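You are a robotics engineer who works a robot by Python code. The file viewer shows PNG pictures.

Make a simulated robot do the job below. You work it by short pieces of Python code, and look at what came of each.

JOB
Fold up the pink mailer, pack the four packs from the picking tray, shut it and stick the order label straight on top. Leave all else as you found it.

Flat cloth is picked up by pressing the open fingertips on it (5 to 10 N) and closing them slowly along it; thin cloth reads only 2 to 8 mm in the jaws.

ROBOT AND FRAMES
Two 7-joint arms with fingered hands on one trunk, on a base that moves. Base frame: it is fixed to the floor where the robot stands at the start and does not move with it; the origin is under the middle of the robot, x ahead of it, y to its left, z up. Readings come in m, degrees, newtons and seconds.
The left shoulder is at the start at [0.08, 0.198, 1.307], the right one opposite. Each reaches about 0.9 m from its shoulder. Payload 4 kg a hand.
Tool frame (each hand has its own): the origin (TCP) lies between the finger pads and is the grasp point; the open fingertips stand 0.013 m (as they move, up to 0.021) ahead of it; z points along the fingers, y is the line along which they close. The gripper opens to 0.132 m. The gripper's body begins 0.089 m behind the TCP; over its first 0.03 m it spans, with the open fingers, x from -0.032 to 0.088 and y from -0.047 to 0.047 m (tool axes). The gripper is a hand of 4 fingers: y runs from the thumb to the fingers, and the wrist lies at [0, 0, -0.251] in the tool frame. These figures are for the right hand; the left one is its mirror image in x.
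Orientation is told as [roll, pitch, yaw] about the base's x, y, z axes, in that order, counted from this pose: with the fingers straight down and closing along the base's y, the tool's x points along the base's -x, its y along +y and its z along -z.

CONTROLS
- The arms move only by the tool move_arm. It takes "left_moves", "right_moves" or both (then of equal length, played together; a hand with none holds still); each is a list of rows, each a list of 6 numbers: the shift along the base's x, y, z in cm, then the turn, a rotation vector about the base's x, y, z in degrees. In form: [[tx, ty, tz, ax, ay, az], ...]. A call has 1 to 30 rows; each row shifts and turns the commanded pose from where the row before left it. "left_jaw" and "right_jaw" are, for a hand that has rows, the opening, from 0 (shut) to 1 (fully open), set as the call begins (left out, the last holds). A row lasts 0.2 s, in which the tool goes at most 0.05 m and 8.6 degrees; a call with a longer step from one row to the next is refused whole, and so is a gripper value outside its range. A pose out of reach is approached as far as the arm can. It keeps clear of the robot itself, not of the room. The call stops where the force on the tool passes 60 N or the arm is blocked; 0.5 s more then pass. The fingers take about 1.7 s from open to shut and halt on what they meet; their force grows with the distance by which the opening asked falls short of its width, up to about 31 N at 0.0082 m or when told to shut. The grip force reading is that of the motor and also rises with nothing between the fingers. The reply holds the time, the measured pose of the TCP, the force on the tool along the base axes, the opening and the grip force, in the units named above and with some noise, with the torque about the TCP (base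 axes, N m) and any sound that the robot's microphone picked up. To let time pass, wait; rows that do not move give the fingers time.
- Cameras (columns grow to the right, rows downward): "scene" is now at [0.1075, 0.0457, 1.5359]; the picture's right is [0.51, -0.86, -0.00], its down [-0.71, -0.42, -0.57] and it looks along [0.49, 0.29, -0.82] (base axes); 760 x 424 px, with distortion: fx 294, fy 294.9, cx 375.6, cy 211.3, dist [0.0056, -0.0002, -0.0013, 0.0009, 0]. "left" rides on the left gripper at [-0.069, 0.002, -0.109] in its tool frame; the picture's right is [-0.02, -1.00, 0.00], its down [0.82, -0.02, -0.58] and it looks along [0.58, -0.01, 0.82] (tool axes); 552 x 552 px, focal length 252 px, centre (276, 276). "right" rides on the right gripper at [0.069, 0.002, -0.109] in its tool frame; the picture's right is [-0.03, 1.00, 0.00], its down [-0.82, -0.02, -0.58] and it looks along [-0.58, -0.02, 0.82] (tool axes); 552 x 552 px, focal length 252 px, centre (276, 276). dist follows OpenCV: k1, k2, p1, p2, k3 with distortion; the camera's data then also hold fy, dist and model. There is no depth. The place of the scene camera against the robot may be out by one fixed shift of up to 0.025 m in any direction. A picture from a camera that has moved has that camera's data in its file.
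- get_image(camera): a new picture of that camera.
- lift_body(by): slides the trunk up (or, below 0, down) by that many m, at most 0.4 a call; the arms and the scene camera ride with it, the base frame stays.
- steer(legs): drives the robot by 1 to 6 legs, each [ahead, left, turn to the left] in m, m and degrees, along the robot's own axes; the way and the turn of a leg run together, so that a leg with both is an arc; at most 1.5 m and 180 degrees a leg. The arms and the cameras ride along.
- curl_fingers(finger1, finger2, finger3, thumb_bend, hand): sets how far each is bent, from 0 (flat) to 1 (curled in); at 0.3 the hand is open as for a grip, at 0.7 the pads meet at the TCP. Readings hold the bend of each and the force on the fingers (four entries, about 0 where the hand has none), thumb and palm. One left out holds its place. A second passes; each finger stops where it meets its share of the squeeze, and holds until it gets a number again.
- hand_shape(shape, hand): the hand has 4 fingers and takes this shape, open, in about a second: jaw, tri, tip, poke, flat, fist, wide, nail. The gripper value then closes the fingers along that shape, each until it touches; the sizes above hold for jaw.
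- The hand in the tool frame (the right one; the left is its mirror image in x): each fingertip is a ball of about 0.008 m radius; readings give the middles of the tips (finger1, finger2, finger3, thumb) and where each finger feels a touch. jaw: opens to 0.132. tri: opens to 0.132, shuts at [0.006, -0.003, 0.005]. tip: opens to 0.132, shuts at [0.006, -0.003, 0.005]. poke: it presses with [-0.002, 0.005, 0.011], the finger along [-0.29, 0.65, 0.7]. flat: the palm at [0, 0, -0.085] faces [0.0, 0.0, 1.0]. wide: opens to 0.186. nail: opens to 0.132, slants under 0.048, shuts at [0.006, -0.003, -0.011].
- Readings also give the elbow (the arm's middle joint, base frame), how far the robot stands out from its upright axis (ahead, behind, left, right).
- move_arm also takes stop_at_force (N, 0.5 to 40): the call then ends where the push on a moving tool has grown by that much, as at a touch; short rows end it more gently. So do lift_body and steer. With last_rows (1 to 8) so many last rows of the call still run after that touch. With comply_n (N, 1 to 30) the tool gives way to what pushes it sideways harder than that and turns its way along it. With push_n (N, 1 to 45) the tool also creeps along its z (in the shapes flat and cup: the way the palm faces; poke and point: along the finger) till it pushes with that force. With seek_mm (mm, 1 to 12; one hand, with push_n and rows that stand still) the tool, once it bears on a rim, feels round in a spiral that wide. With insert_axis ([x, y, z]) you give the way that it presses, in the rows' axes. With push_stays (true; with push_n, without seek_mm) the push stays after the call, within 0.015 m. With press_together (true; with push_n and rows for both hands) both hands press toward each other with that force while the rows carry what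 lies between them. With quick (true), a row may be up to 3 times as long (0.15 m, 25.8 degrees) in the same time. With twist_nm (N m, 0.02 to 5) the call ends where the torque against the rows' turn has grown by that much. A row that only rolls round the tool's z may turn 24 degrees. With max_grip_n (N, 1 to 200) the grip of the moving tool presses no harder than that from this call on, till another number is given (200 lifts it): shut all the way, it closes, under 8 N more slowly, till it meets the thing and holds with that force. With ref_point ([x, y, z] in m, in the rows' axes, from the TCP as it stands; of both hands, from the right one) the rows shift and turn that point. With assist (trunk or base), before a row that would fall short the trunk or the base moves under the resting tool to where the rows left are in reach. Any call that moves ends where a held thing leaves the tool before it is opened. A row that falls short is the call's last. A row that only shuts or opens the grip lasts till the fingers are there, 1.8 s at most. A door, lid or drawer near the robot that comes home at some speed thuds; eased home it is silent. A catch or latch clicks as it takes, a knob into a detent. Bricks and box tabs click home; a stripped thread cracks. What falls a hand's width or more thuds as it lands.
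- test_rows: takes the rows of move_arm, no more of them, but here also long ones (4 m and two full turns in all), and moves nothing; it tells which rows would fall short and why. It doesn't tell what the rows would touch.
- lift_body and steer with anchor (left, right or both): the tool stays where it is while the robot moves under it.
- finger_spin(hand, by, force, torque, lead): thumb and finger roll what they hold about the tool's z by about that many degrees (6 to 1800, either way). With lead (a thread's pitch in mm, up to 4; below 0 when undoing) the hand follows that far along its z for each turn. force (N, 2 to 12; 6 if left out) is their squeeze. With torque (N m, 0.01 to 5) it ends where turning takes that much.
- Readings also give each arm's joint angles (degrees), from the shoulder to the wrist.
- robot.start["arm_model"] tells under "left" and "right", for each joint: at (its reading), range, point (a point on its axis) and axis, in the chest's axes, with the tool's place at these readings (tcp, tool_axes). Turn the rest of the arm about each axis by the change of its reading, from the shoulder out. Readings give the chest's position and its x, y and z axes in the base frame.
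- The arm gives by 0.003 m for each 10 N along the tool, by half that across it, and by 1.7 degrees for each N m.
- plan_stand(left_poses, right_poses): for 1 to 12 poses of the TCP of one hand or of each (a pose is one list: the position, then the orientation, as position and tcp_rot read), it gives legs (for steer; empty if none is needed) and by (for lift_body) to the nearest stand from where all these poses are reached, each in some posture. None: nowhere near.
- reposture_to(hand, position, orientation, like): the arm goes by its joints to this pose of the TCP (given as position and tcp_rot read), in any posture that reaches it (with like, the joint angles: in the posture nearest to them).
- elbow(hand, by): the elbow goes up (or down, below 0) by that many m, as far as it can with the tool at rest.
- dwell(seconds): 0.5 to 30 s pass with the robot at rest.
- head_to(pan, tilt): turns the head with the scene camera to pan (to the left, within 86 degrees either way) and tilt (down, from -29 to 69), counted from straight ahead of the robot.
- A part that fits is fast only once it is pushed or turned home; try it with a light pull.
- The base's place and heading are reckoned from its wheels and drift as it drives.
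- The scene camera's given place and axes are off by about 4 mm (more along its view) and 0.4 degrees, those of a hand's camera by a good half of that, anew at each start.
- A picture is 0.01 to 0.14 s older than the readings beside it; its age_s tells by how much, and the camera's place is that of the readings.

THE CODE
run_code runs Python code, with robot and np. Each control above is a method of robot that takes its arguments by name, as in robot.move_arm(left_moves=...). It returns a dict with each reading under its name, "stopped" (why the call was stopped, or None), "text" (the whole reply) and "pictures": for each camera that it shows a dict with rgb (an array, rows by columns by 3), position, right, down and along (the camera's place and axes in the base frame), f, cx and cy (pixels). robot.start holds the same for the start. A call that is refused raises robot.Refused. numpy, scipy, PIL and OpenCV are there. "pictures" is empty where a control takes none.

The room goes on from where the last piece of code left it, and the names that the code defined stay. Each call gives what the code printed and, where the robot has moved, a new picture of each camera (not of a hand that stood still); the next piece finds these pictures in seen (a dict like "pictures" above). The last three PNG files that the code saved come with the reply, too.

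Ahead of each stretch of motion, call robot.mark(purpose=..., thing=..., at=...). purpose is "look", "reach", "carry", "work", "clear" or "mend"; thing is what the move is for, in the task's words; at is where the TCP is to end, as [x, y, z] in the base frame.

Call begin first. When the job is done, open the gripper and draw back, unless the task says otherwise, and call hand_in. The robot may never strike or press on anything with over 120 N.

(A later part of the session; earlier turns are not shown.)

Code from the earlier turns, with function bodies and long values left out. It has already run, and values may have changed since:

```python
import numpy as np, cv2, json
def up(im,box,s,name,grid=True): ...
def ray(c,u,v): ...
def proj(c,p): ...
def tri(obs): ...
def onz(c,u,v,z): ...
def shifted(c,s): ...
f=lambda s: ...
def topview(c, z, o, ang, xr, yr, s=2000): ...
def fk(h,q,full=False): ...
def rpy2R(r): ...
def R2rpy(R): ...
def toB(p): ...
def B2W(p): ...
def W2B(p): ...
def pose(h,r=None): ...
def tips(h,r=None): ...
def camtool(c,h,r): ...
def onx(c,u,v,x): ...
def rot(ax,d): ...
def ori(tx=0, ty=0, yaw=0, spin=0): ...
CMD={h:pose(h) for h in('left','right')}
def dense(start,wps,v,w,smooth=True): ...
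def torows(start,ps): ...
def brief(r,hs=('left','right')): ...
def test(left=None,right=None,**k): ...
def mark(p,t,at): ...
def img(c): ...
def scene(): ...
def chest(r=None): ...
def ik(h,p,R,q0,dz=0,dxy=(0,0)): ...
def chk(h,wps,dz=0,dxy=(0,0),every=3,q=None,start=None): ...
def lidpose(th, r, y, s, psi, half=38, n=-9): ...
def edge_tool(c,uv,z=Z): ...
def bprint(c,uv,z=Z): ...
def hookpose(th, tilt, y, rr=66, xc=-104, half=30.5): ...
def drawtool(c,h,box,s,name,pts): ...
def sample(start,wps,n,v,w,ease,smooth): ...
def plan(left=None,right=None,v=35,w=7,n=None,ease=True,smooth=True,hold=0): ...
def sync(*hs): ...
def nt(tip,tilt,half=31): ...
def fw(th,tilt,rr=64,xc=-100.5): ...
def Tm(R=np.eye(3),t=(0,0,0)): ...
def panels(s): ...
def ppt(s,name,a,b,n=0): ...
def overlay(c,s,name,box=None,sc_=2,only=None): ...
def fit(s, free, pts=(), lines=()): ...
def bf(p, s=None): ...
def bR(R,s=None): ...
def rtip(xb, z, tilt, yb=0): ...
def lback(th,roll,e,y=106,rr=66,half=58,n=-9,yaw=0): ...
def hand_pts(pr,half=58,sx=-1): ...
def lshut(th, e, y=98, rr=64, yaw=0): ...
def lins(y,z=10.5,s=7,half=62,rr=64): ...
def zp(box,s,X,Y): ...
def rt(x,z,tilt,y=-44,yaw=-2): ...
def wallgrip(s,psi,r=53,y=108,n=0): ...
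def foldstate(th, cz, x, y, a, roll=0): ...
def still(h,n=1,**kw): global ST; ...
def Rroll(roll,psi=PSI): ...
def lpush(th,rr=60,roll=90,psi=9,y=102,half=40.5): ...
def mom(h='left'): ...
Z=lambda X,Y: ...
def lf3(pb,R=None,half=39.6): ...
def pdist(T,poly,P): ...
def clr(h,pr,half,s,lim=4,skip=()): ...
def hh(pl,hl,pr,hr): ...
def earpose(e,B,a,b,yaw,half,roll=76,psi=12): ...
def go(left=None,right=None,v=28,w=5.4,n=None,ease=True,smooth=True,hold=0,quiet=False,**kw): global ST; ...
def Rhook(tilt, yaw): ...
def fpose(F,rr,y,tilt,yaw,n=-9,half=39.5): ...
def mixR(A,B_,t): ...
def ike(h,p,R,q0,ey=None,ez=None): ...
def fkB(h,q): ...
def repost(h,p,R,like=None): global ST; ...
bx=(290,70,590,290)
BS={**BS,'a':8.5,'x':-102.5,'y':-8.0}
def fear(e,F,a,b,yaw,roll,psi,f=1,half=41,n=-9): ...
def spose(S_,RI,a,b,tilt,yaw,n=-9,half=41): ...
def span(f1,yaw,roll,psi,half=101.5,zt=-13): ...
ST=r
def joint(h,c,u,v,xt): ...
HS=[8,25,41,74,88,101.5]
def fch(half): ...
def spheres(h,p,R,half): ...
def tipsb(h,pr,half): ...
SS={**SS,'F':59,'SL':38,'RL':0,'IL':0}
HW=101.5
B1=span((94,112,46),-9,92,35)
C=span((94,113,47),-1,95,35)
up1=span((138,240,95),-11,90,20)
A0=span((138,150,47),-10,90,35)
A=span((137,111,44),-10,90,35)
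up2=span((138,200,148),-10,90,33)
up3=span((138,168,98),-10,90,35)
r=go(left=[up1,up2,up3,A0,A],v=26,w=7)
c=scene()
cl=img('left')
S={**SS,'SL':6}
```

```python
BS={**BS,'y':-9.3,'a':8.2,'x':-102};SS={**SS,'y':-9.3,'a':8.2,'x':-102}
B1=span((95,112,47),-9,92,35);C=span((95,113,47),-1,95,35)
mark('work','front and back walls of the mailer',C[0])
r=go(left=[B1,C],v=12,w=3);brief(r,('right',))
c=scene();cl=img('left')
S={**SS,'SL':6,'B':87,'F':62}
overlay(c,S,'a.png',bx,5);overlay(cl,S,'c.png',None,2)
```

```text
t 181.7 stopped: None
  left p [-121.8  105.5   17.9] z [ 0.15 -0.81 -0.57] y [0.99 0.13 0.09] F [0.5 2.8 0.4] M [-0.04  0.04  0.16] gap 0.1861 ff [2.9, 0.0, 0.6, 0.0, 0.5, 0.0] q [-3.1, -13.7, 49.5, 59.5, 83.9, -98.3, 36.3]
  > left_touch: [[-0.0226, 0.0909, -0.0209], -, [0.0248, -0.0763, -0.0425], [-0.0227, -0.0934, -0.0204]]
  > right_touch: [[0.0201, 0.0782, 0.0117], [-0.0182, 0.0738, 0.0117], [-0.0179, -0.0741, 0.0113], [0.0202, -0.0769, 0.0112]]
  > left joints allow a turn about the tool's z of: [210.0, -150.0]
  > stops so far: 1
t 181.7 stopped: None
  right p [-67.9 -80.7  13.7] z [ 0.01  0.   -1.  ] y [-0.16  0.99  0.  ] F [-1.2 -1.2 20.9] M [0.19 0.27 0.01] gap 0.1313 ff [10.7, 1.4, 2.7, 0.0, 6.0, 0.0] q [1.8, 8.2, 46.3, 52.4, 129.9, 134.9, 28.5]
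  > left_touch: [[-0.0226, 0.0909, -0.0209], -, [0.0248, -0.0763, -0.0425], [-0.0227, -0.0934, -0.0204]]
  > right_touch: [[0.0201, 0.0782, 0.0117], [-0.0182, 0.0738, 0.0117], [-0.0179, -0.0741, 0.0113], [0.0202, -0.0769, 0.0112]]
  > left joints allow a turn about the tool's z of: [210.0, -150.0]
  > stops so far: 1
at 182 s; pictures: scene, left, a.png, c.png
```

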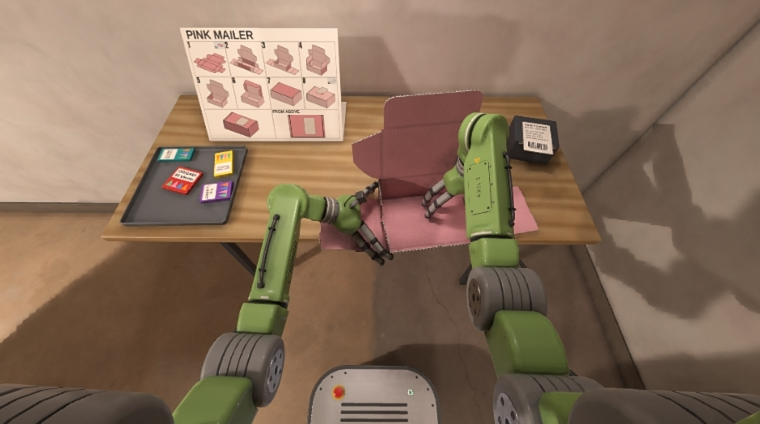

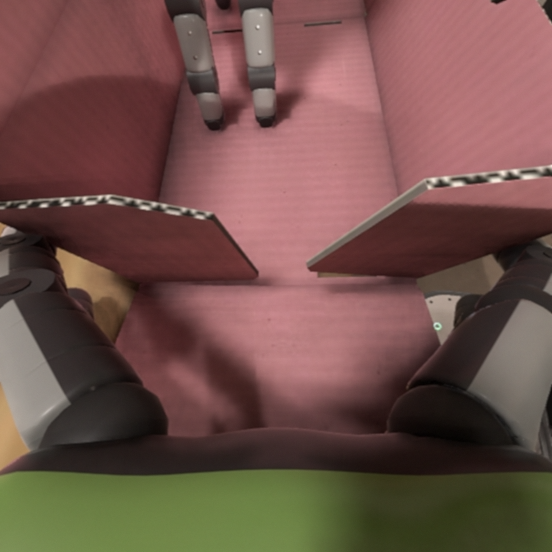

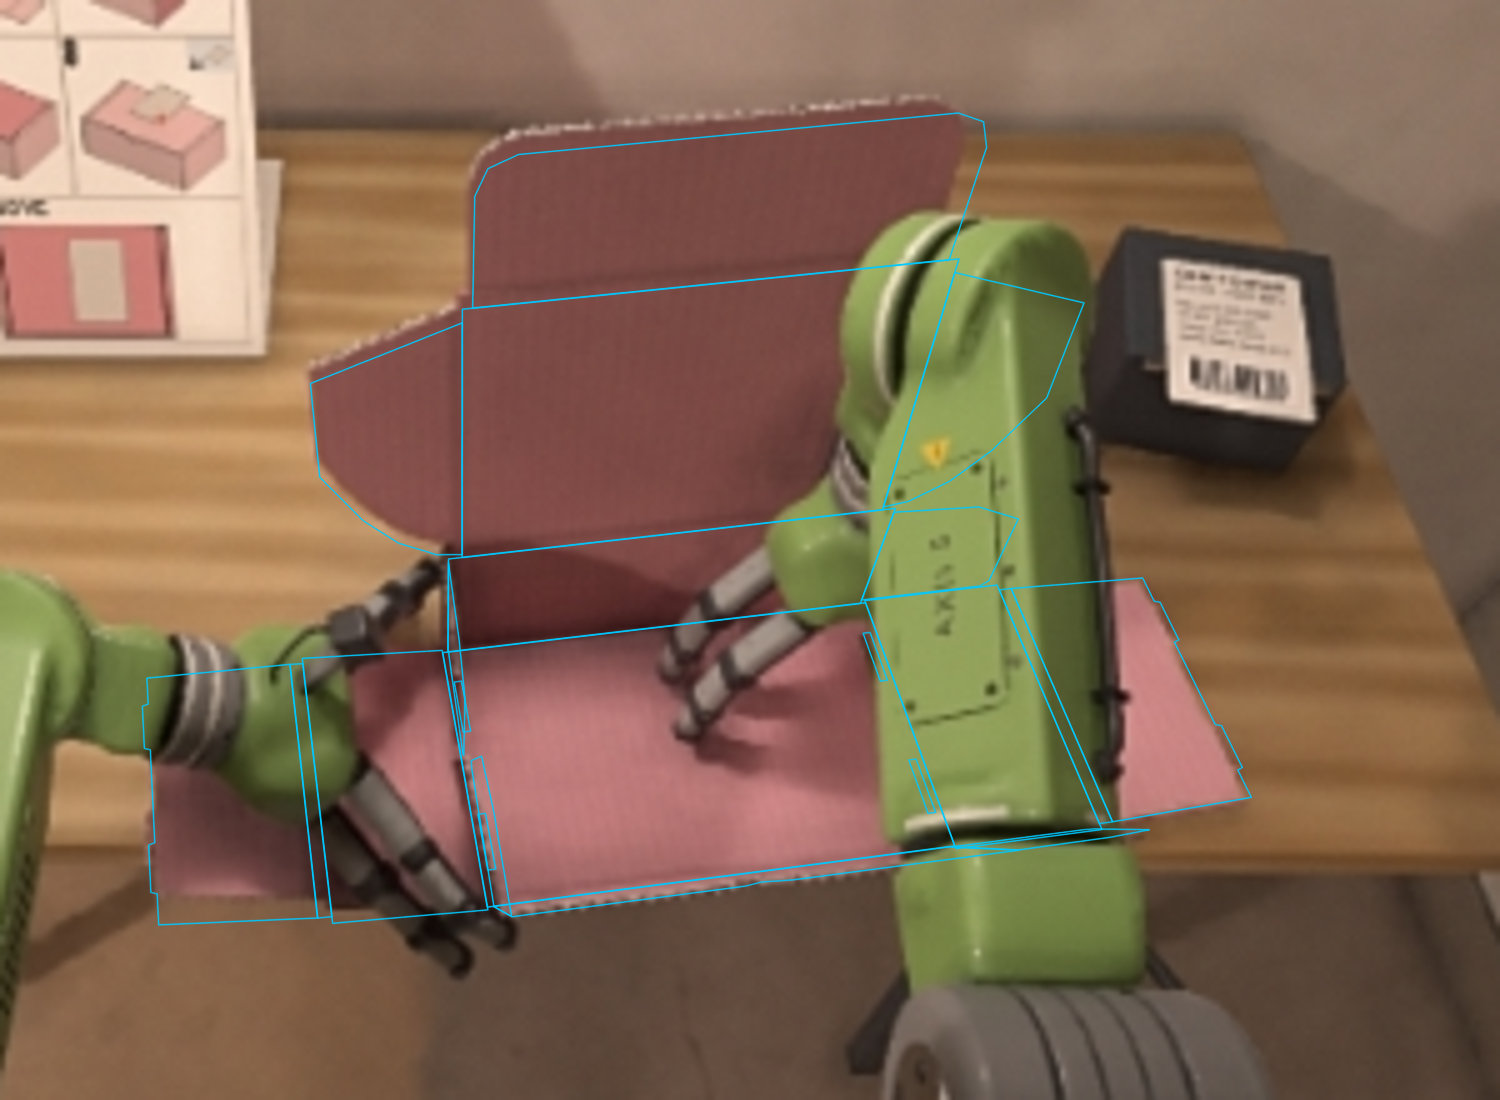

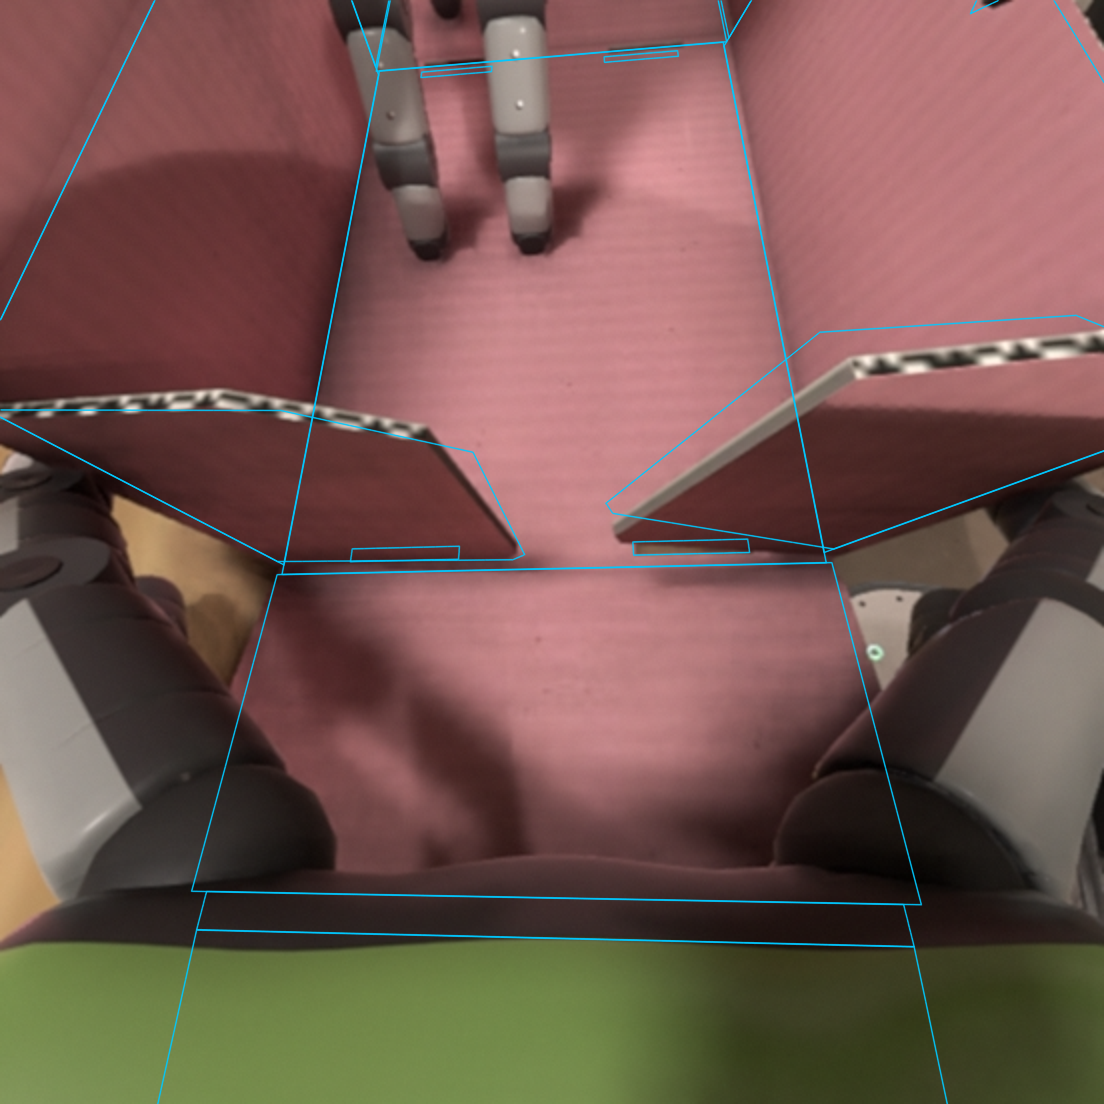

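```python
R=Rroll(90,35)
def vpin(z,y=128,x=-1): return (bf(np.array([x,y,z])-R@np.array([18.2,0,5])),bR(R))
D=vpin(13)
r=go(left=[D],n=4,hold=2,left_jaw=162/186);print(r['left_bend'],r['left_fingertips'])
r=robot.curl_fingers(finger2=0.53,finger3=0.53,hand='left');ST=r;brief(r,('left',));print(r['left_bend'],r['left_fingertips'])
c=scene();cl=img('left')
S={**SS,'SL':6,'B':89,'F':89}
overlay(c,S,'a.png',bx,5);overlay(cl,S,'c.png',None,2)
```

```text
t 183.7 stopped: None
  left p [-119.2  110.9   30.9] z [ 0.11 -0.81 -0.57] y [ 0.99  0.14 -0.  ] F [ 0.1  1.2 -2.1] M [-0.   -0.01  0.03] gap 0.1503 ff [2.1, 0.0, 0.1, 0.0, 2.2, 0.0] q [-2.0, -12.5, 52.1, 57.1, 86.4, -103.5, 43.7]
  > left_mean force: [-0.22, 1.09, -4.99]
  > left_touch: [[-0.0191, 0.0746, -0.0109], -, -, [-0.0196, -0.0797, -0.0096]]
  > right_mean force: [-1.56, -1.71, 20.81]
  > right_touch: [[0.0197, 0.0781, 0.011], [-0.0185, 0.0741, 0.0109], [-0.0174, -0.0737, 0.0118], [0.0207, -0.0769, 0.0108]]
  > left joints allow a turn about the tool's z of: [220.0, -140.0]
  > stops so far: 1
[0.21, 0.25, 0.24, 0.05] [[-0.0176, 0.0841, -0.0016], [0.0175, 0.0795, 0.0009], [0.0177, -0.0794, 0.0011], [-0.0172, -0.0866, -0.0027]]
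t 184.8 stopped: None
  left p [-121.3  110.9   31.7] z [ 0.11 -0.81 -0.57] y [ 0.99  0.14 -0.  ] F [-1.  2.  0.] M [ 0.03  0.01 -0.02] gap 0.1558 ff [0.9, 8.9, 8.6, 0.0, 1.7, 0.0] q [-1.9, -12.5, 52.2, 57.1, 86.4, -103.7, 43.8]
  > left_mean force: [-1.7, 1.28, -0.54]
  > left_touch: [[-0.0188, 0.0753, -0.0098], [0.0148, 0.0742, 0.0132], [0.0138, -0.0769, 0.0112], [-0.0191, -0.0792, -0.0089]]
  > right_mean force: [-0.72, -2.05, 20.74]
  > right_touch: [[0.02, 0.077, 0.0108], [-0.0183, 0.0749, 0.012], [-0.0188, -0.0735, 0.0125], [0.0199, -0.0768, 0.0106]]
  > stops so far: 1
[0.21, 0.33, 0.31, 0.08] [[-0.0176, 0.0841, -0.0016], [0.0178, 0.0679, 0.0063], [0.0181, -0.0717, 0.005], [-0.018, -0.087, -0.0037]]
at 185 s; pictures: scene, left, a.png, c.png
```

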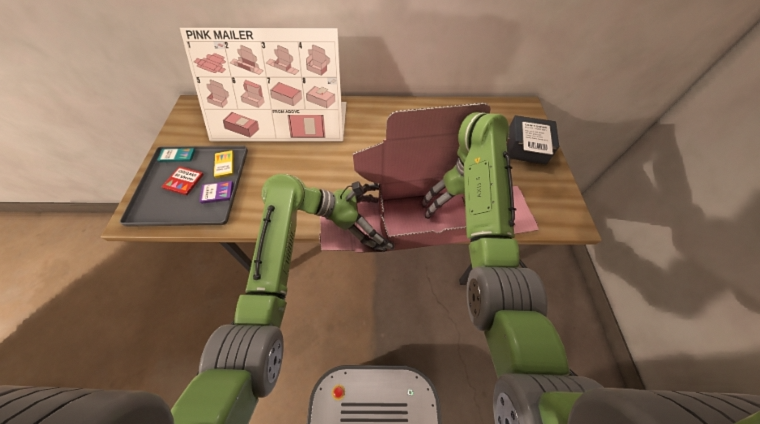

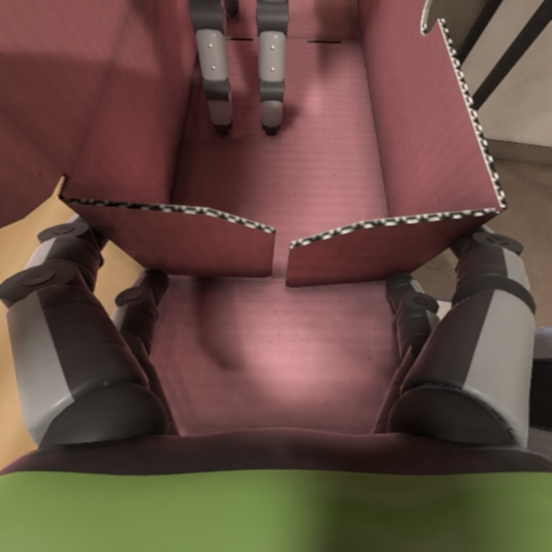

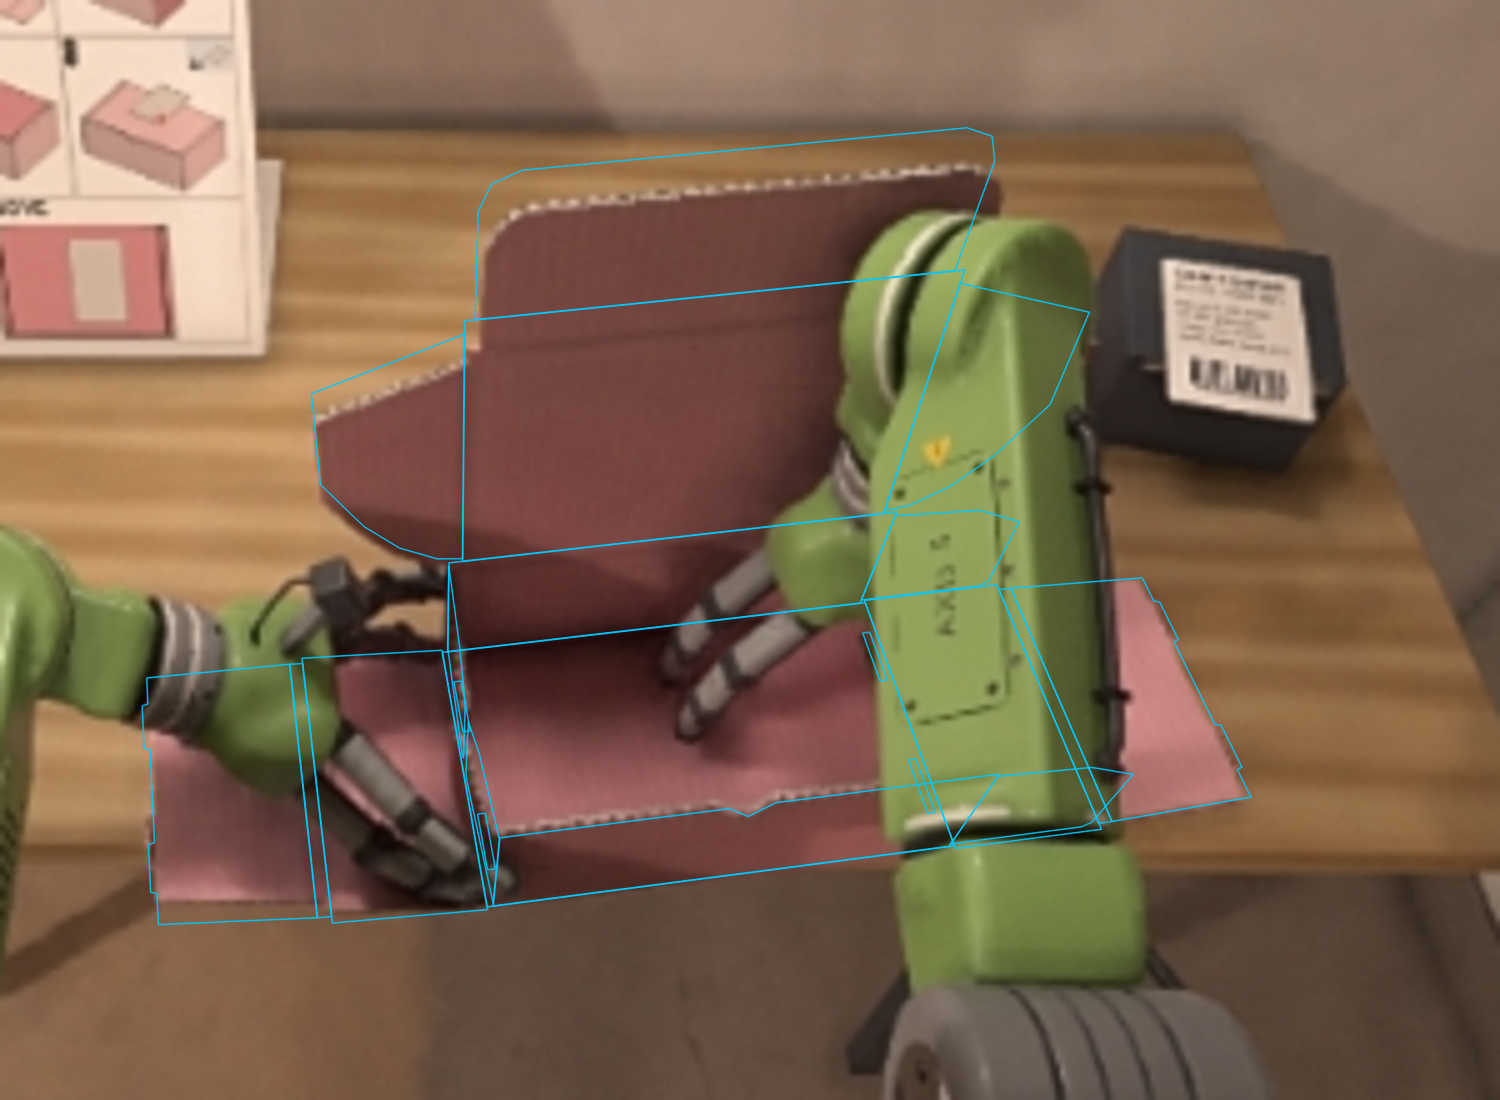

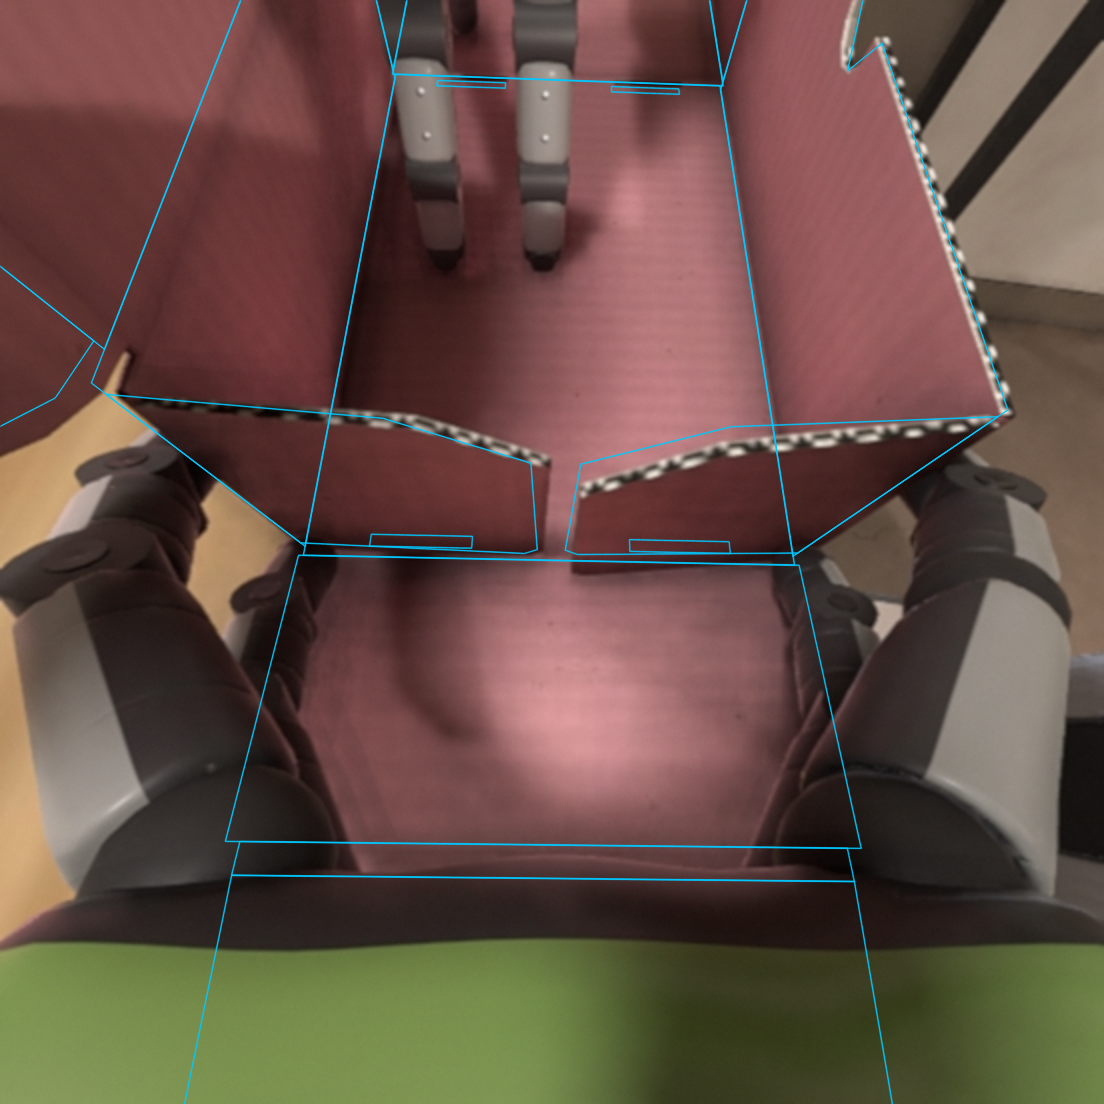

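```python
r=robot.dwell(seconds=0.5);ST=r;brief(r);print(r['left_bend'],r['left_fingertips'],r['left_finger_force'])
def toB(p): return rot('z',-BS['a'])@(np.array(p)-[BS['x'],BS['y'],0])
def tb(h):
    p,R=pose(h)
    for n,t,u in zip(('f1','f2','f3','th'),ST[h+'_fingertips'],ST.get(h+'_touch') or [None]*4):
        print(' ',n,toB(p+R@np.array(t)*1000).round(1),None if u is None else toB(p+R@np.array(u)*1000).round(1))
tb('left')
cl=img('left');up(cl['rgb'],(60,200,260,360),6,'a.png',False);up(cl['rgb'],(320,200,520,360),6,'b.png',False)
```

```text
t 185.3 stopped: None
  left p [-121.3  110.8   31.7] z [ 0.11 -0.81 -0.57] y [ 0.99  0.14 -0.  ] F [-0.1  2.1 -0.3] M [ 0.05 -0.03 -0.01] gap 0.1558 ff [0.9, 8.8, 8.6, 0.0, 1.7, 0.0] q [-1.9, -12.5, 52.2, 57.1, 86.4, -103.7, 43.8]
  right p [-67.9 -81.2  13.9] z [ 0.01  0.   -1.  ] y [-0.17  0.99 -0.  ] F [-0.7 -0.8 22.4] M [0.16 0.27 0.1 ] gap 0.1319 ff [10.0, 2.3, 2.6, 0.0, 7.1, 0.0] q [1.9, 8.2, 46.3, 52.3, 129.9, 134.9, 28.3]
  > left_mean force: [-1.9, 2.0, 0.02]
  > left_touch: [[-0.0191, 0.0756, -0.0099], [0.0136, 0.0743, 0.0124], [0.0134, -0.0769, 0.0104], [-0.0187, -0.0788, -0.0083]]
  > right_mean force: [-0.07, -1.7, 22.23]
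  > right_touch: [[0.0193, 0.0772, 0.0108], [-0.0179, 0.0729, 0.0114], [-0.0178, -0.0737, 0.0119], [0.0207, -0.077, 0.0112]]
  > stops so far: 1
[0.21, 0.33, 0.32, 0.08] [[-0.0176, 0.0841, -0.0016], [0.0178, 0.0679, 0.0063], [0.0181, -0.0717, 0.005], [-0.018, -0.087, -0.0037]] 9.7
  f1 [ 82.1 112.5  47. ] [ 73.6 118.5  53. ]
  f2 [ 65.9 126.4  13.5] [ 72.3 119.   13.4]
  f3 [-73.7 128.2  14. ] [-78.9 121.1  14.8]
  th [-89.  114.6  48.6] [-80.8 118.   51.8]
at 185 s; pictures: scene, a.png, b.png
```

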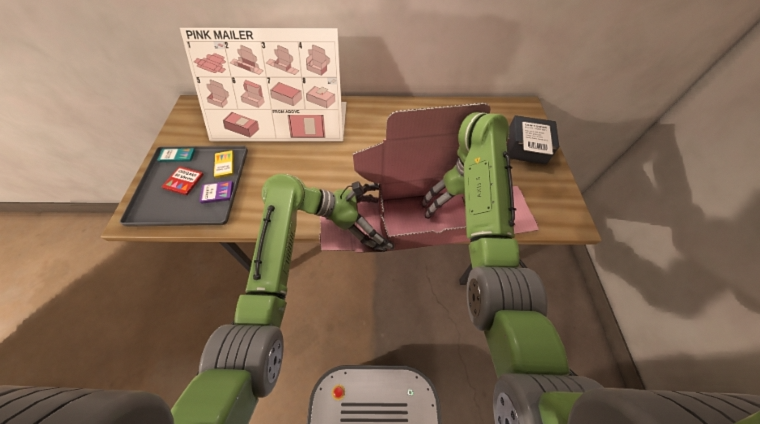

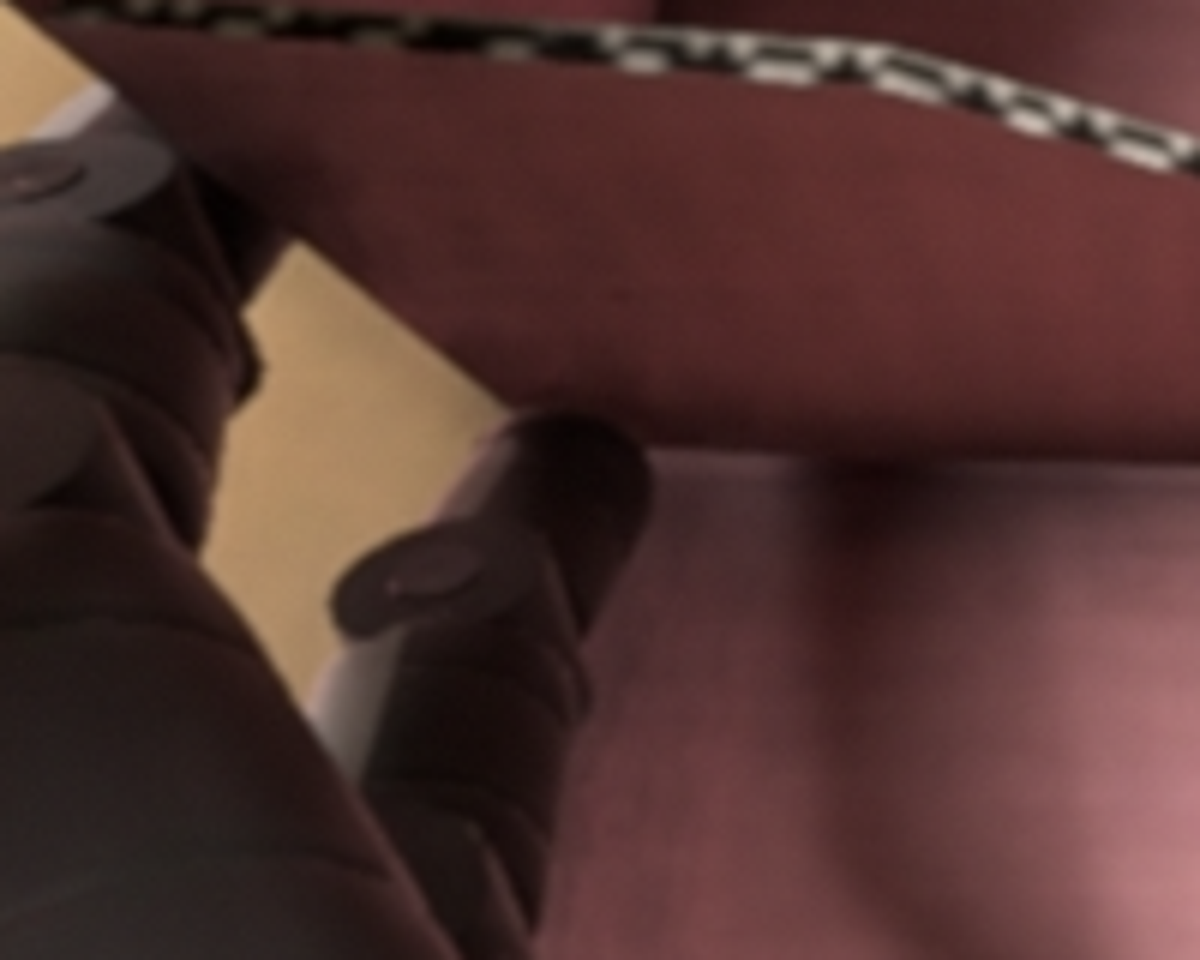

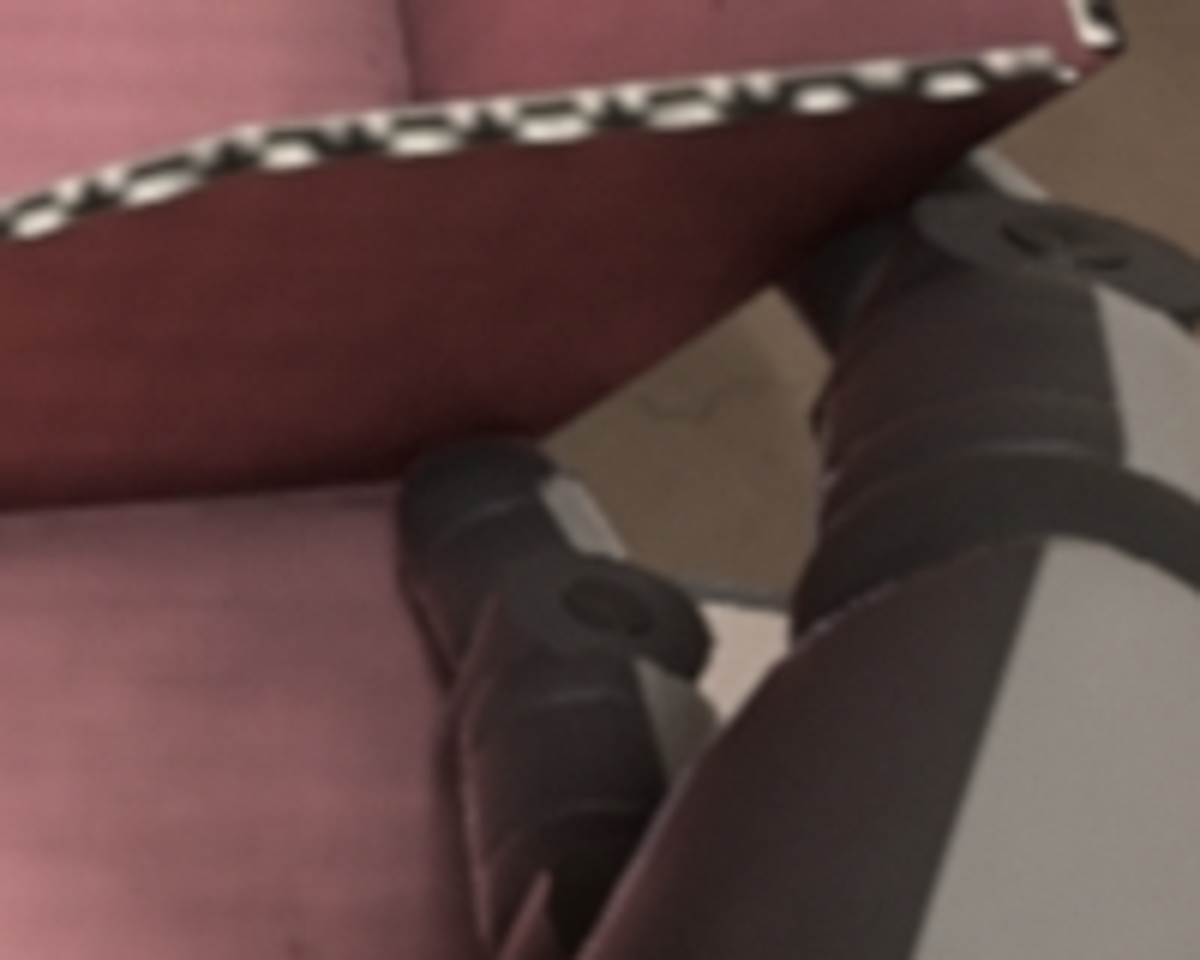

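```python
r=robot.curl_fingers(finger1=0.18,hand='left');ST=r;print(r['left_finger forces'],r['left_bend']);tb('left')
sync('right');p,R=CMD['right']
mark('clear','bottom of the mailer',p+[-22,0,26])
r=go(right=[(p+[-2,0,16],R),(p+[-22,0,36],R)],v=12);brief(r,('left',));tb('left')
sync('right')
c=scene();cl=img('left')
S={**SS,'SL':6,'B':89,'F':89}
overlay(c,S,'a.png',bx,5);overlay(cl,S,'c.png',None,2)
```

```text
[0.0, 9.1, 8.3, 0.0, 1.4, 0.1] [0.17, 0.33, 0.32, 0.1]
  f1 [ 86.5 113.5  47.6] None
  f2 [ 65.7 126.9  13.4] [ 72.  118.9  12.3]
  f3 [-73.6 127.9  14.9] [-78.5 121.2  13.6]
  th [-89.2 114.9  48.7] [-80.8 118.5  52.6]
t 188.2 stopped: None
  right p [-91.6 -81.3  39.2] z [ 0.01  0.   -1.  ] y [-0.16  0.99  0.  ] F [-0.3 -0.6 -0.2] M [-0.02  0.01  0.  ] gap 0.1318 ff [0.0, 0.0, 0.0, 0.1, 0.1, 0.1] q [1.8, 0.5, 55.9, 54.8, 123.5, 143.4, 22.3]
  > left_touch: [-, [0.0145, 0.0742, 0.0126], [0.0141, -0.0766, 0.0131], [-0.0191, -0.0795, -0.0093]]
  > right joints allow a turn about the tool's z of: [160.0, -210.0]
  > stops so far: 1
t 188.2 stopped: None
  left p [-119.3  110.7   31.8] z [ 0.11 -0.81 -0.57] y [ 0.99  0.14 -0.  ] F [-0.6  0.8  1.9] M [-0.01 -0.05 -0.04] gap 0.1595 ff [0.0, 8.2, 7.8, 0.0, 1.2, 0.0] q [-2.0, -12.7, 52.3, 57.3, 86.4, -103.7, 43.9]
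  > left_touch: [-, [0.0145, 0.0742, 0.0126], [0.0141, -0.0766, 0.0131], [-0.0191, -0.0795, -0.0093]]
  > right joints allow a turn about the tool's z of: [160.0, -210.0]
  > stops so far: 1
  f1 [ 88.7 113.2  47.7] None
  f2 [ 67.9 126.6  13.5] [ 74.2 119.   12.6]
  f3 [-71.5 127.4  15. ] [-76.6 118.9  12.8]
  th [-87.  114.3  48.8] [-79.5 118.2  52.9]
at 188 s; pictures: scene, right, left, a.png, c.png
```

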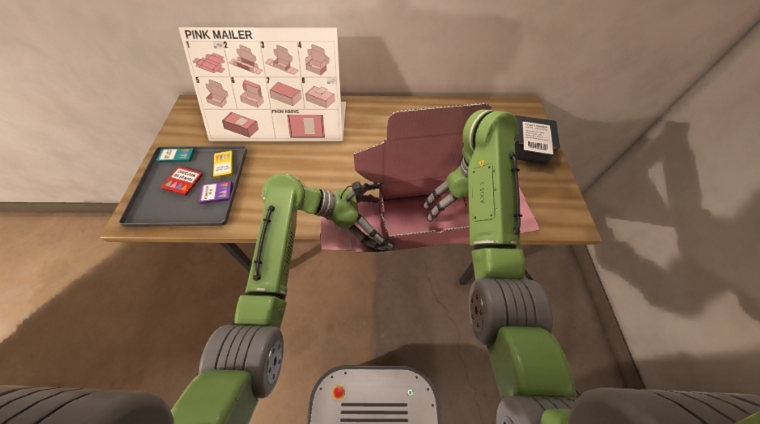

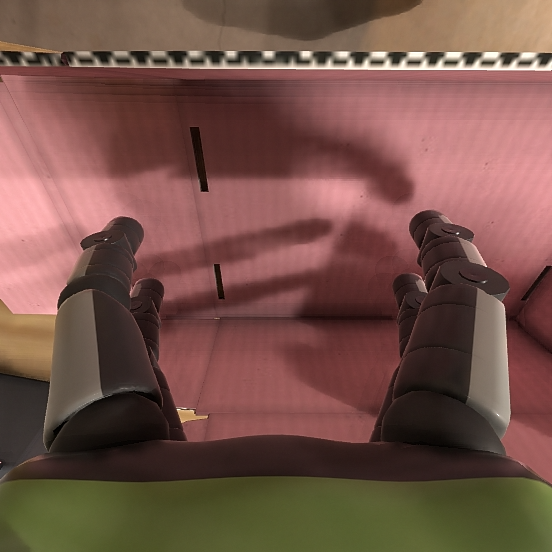

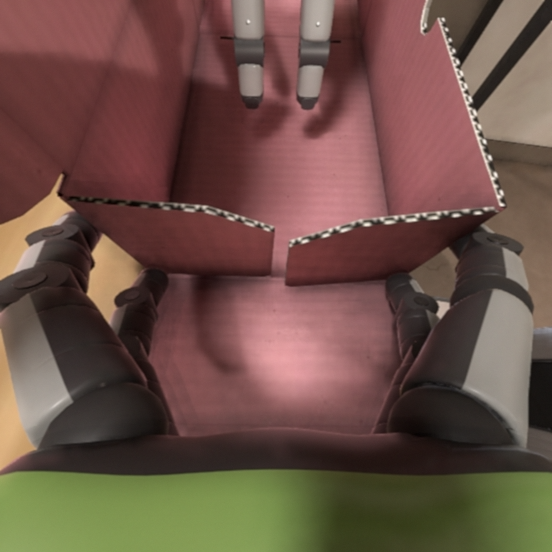

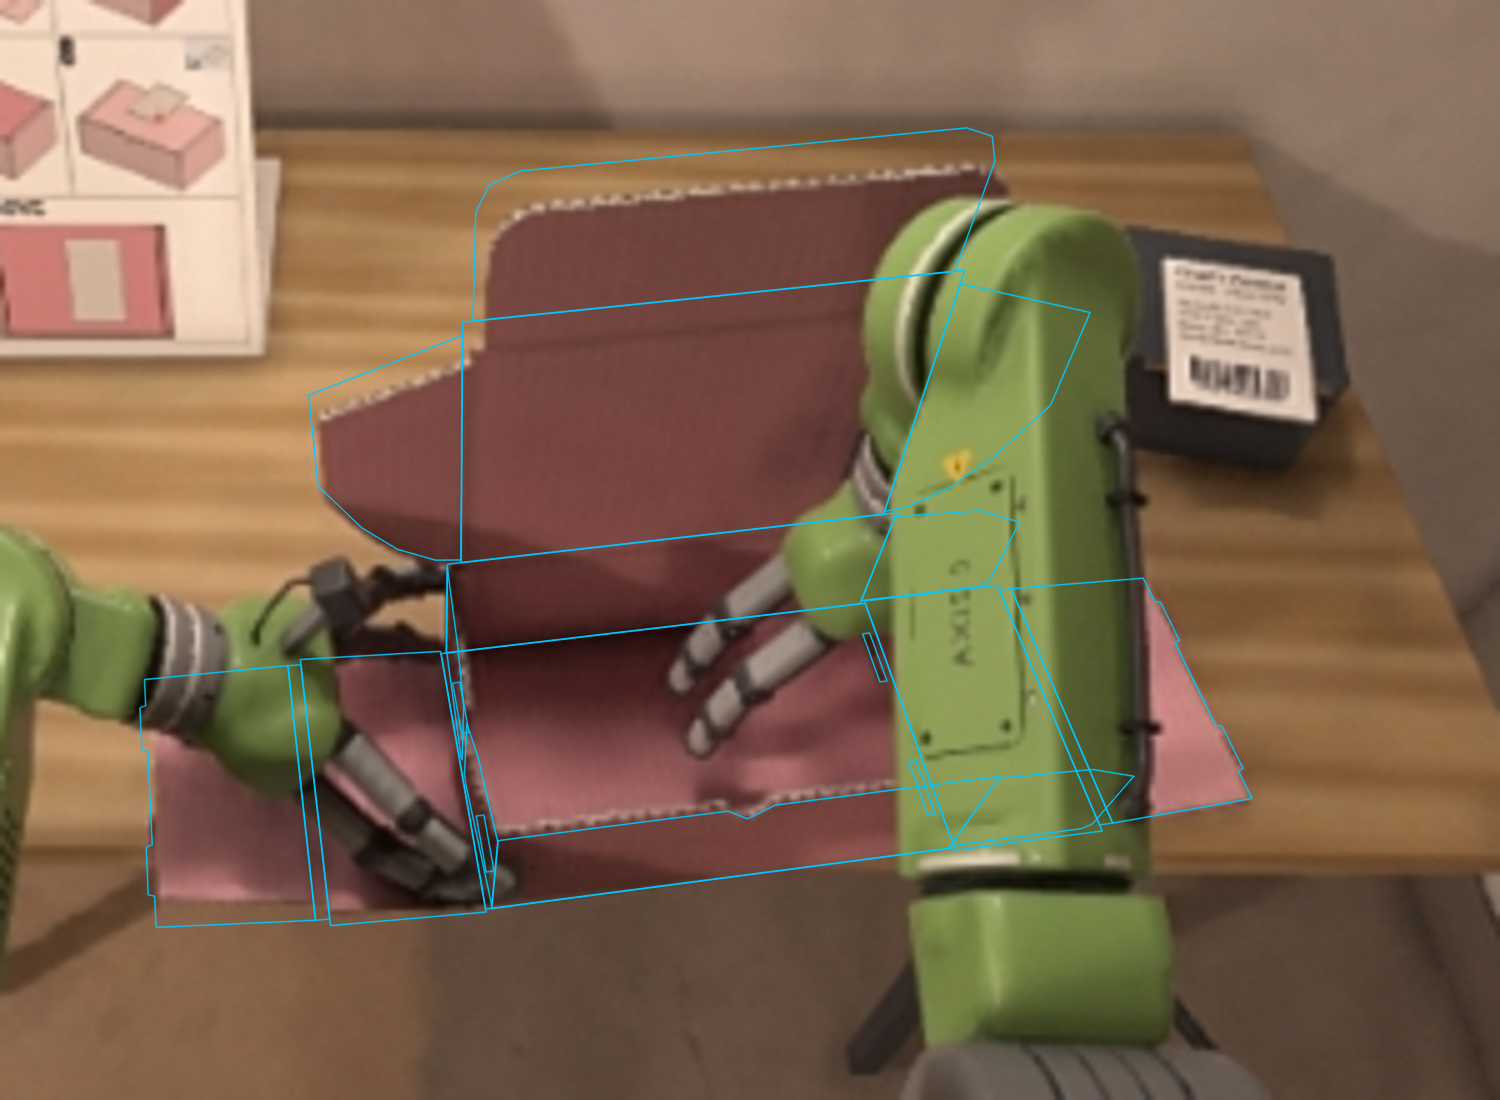

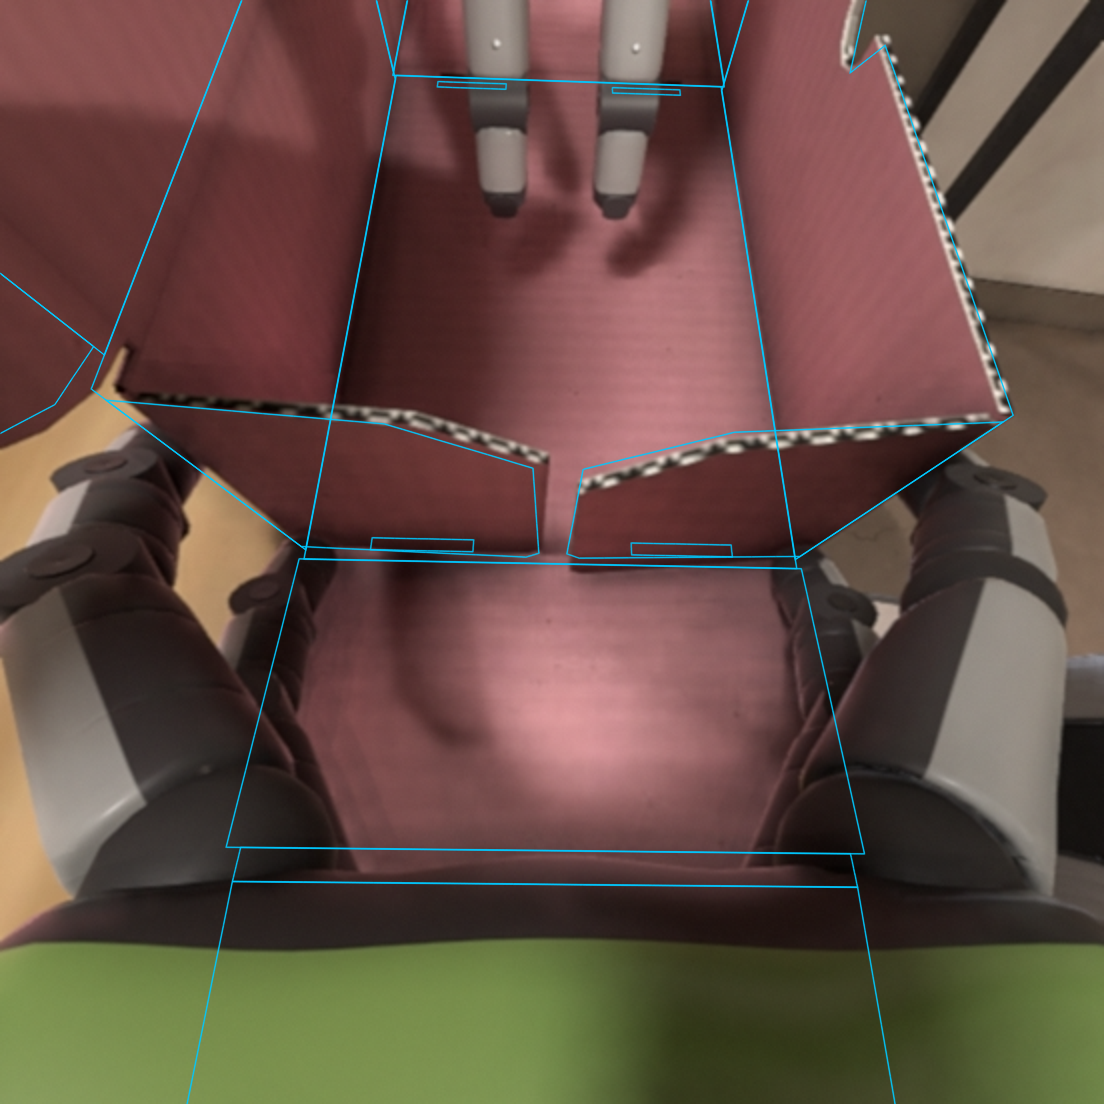

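```python
BS={**BS,'x':-100.3,'y':-10.3,'a':8.2}
SS={**BS,'B':92,'F':89,'Lid':0,'BL':88,'FL':84,'SL':5}
gp=toB(CMD['left'][0]);gR=rot('z',-BS['a'])@CMD['left'][1]
def held(x,y,a,dz=0): s={**BS,'x':x,'y':y,'a':a};return (bf(gp+[0,0,dz],s),bR(gR,s))
def mir(R): return np.diag([1,-1,1.])@R@np.diag([-1,1,1.])
BT={**BS,'x':-94,'y':185,'a':-8.5}
def rears(half,y,z=54,psi=35,s=None):
    s=s or BS;R=mir(Rroll(90,psi));zt=fch(half)[3][1]
    return bf(np.array([0,y,z])-R@np.array([18.2,0,zt]),s),bR(R,s)
preR=rears(101.5,-205,60,s=BT)
LW=[held(-99,55,5),held(-96,125,-2),held(-94,185,-8.5)]
p,R=CMD['right']
RW=[(p+[-10,-12,8],mixR(R,preR[1],0.05)),(p+[-25,10,14],mixR(R,preR[1],0.45)),preR]
pl=plan(LW,RW,22,6);N=len(pl['left'][0]);print(N)
PL=sample(CMD['left'],LW,N,22,6,True,True);PR=sample(CMD['right'],RW,N,22,6,True,True)
for i,(a,b) in enumerate(zip(PL,PR)):
    Rb=a[1]@gR.T;ang=np.degrees(np.arctan2(Rb[1,0],Rb[0,0]));o=a[0]-Rb@gp
    s={**SS,'x':o[0],'y':o[1],'a':ang};print(i,o.round(0),round(ang,1),b[0].round(0),clr('right',b,101.5,s,8))
t=test(left=LW,right=RW,v=22,w=6)
q=chk('left',LW);q=chk('right',RW)
```

```text
22
0 [-100.   -8.    0.] 8.1 [-95. -86.  42.] {}
1 [-101.   -1.    0.] 7.7 [-101.  -93.   47.] {}
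2 [-101.    9.    0.] 7.3 [-105.  -93.   49.] {}
3 [-101.   19.    0.] 6.8 [-108.  -91.   50.] {}
4 [-100.   29.    0.] 6.3 [-110.  -89.   51.] {}
5 [-100.   39.    0.] 5.8 [-112.  -86.   52.] {}
6 [-99.  49.   0.] 5.3 [-113.  -82.   53.] {}
7 [-99.  58.   0.] 4.7 [-115.  -79.   53.] {}
8 [-99.  68.   0.] 3.7 [-116.  -75.   53.] {}
9 [-99.  78.   0.] 2.7 [-117.  -71.   53.] {}
10 [-98.  87.   0.] 1.8 [-118.  -68.   53.] {'f2d|B+': 5, 'f2T|B+': 4, 'f2d|Lid+': 4, 'f2T|Lid+': 4, 'f2d|DR+': 5, 'f2T|DR+': 6}
11 [-98.  97.   0.] 0.8 [-119.  -64.   53.] {'f2d|B+': 0, 'f2T|B+': -2, 'f2d|Lid+': 3, 'f2T|Lid+': 0, 'f2d|BR+': 1, 'f2T|BR+': -1, 'f2m|DR+': 6, 'f2d|DR+': -1, 'f2T|DR+': -1}
12 [-97. 107.   0.] -0.2 [-120.  -60.   52.] {'f2d|B+': 6, 'f2T|B+': 3, 'f2d|BR+': -4, 'f2T|BR+': -6, 'f2m|DR+': 4, 'f2d|DR+': 0, 'f2T|DR+': 0}
13 [-96. 116.  -0.] -1.1 [-121.  -55.   51.] {'f2m|BR+': 7, 'f2d|BR+': -6, 'f2d|BR-': -8, 'f2T|BR-': -7, 'f1d|DR+': 8, 'f1T|DR+': 7}
14 [-96. 126.  -0.] -2.1 [-121.  -51.   50.] {'f2m|BR+': 6, 'f2d|BR+': -2, 'f2d|BR-': -7, 'f2T|BR-': -3, 'f1d|DR+': 1, 'f1T|DR+': 0}
15 [-96. 136.   0.] -3.2 [-122.  -46.   48.] {'f1d|BR+': 7, 'f1T|BR+': 5, 'f2m|BR+': 6, 'f2d|BR-': -3, 'f2T|BR-': 1, 'f1d|DR+': -2, 'f1T|DR+': -2}
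16 [-95. 146.   0.] -4.3 [-123.  -40.   47.] {'f1d|BR+': 7, 'f1d|BR-': 4, 'f1T|BR-': 2, 'f2m|BR-': 7, 'f2d|BR-': 0, 'f2T|BR-': 5}
17 [-95. 156.  -0.] -5.3 [-124.  -35.   45.] {'f1d|BR-': 5, 'f1T|BR-': 4, 'f2d|BR-': 7}
18 [-95. 165.  -0.] -6.4 [-124.  -30.   43.] {}
19 [-94. 175.   0.] -7.5 [-124.  -24.   40.] {}
20 [-94. 182.   0.] -8.2 [-124.  -20.   39.] {}
21 [-94. 185.   0.] -8.5 [-124.  -18.   38.] {}
22 rows: right hand would fall short: row 19, 20, 21 (row 19: joint 5 at its end (1 is at the shoulder); short by 0.005 m and 4.0 degrees; another posture of the arm reaches the last pose; with assist the robot looks for a place from which the rows are in reach)
left fingertips at the last pose, as now bent (base frame): [[0.38, 0.658, 0.848], [0.359, 0.668, 0.813], [0.221, 0.643, 0.814], [0.208, 0.626, 0.848]]
right fingertips at the last pose, as now bent (base frame): [[0.425, 0.356, 0.85], [0.429, 0.335, 0.82], [0.283, 0.309, 0.82], [0.279, 0.33, 0.85]]
0 [-118.  133.   31.] [   1.  -12.   52.   56.   89. -108.   43.]  elb [-451.  330.  178.] wr [-144.  338.  175.]
3 [-108.  199.   31.] [  10.   -4.   51.   47.   97. -121.   41.]  elb [-420.  351.  190.] wr [-118.  405.  175.]
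6 [-90. 264.  31.] [  17.   12.   44.   33.  103. -134.   37.]  elb [-368.  383.  217.] wr [-77. 469. 175.]
8 [-78. 307.  31.] [  20.   27.   33.   24.  104. -140.   32.]  elb [-330.  409.  243.] wr [-48. 511. 175.]
0 [-102.  -93.   47.] [  4.   0.  59.  52. 122. 148.  21.]  elb [-391.  -81.  222.] wr [ -94. -104.  298.]
3 [-110.  -89.   51.] [  8.   4.  59.  46. 121. 158.  27.]  elb [-378.  -92.  234.] wr [ -80. -133.  297.]
6 [-115.  -79.   53.] [ 11.   7.  58.  41. 126. 163.  38.]  elb [-370. -103.  240.] wr [ -72. -161.  286.]
9 [-118.  -68.   53.] [ 14.   8.  56.  39. 135. 163.  54.]  elb [-371. -114.  237.] wr [ -74. -188.  270.]
12 [-121.  -55.   51.] [ 17.   8.  48.  47. 145. 163.  71.]  elb [-380. -121.  215.] wr [ -88. -210.  247.]
15 [-123.  -41.   47.] [ 19.   7.  37.  59. 161. 156.  95.]  elb [-400. -122.  184.] wr [-112. -222.  220.]
17 [-124.  -30.   43.] [ 20.  27. -12.  94. 163. 160. 107.] ERR 3 2 elb [-408. -121.  144.] wr [-126. -223.  207.]
18 [-124.  -24.   40.] [ 20.  27. -12.  94. 163. 160. 112.] ERR 8 5 elb [-410. -119.  142.] wr [-128. -221.  207.]
19 [-124.  -18.   38.] [ 19.  26. -12.  95. 163. 160. 117.] ERR 12 9 elb [-413. -118.  141.] wr [-130. -218.  207.]
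at 188 s; pictures: scene
```

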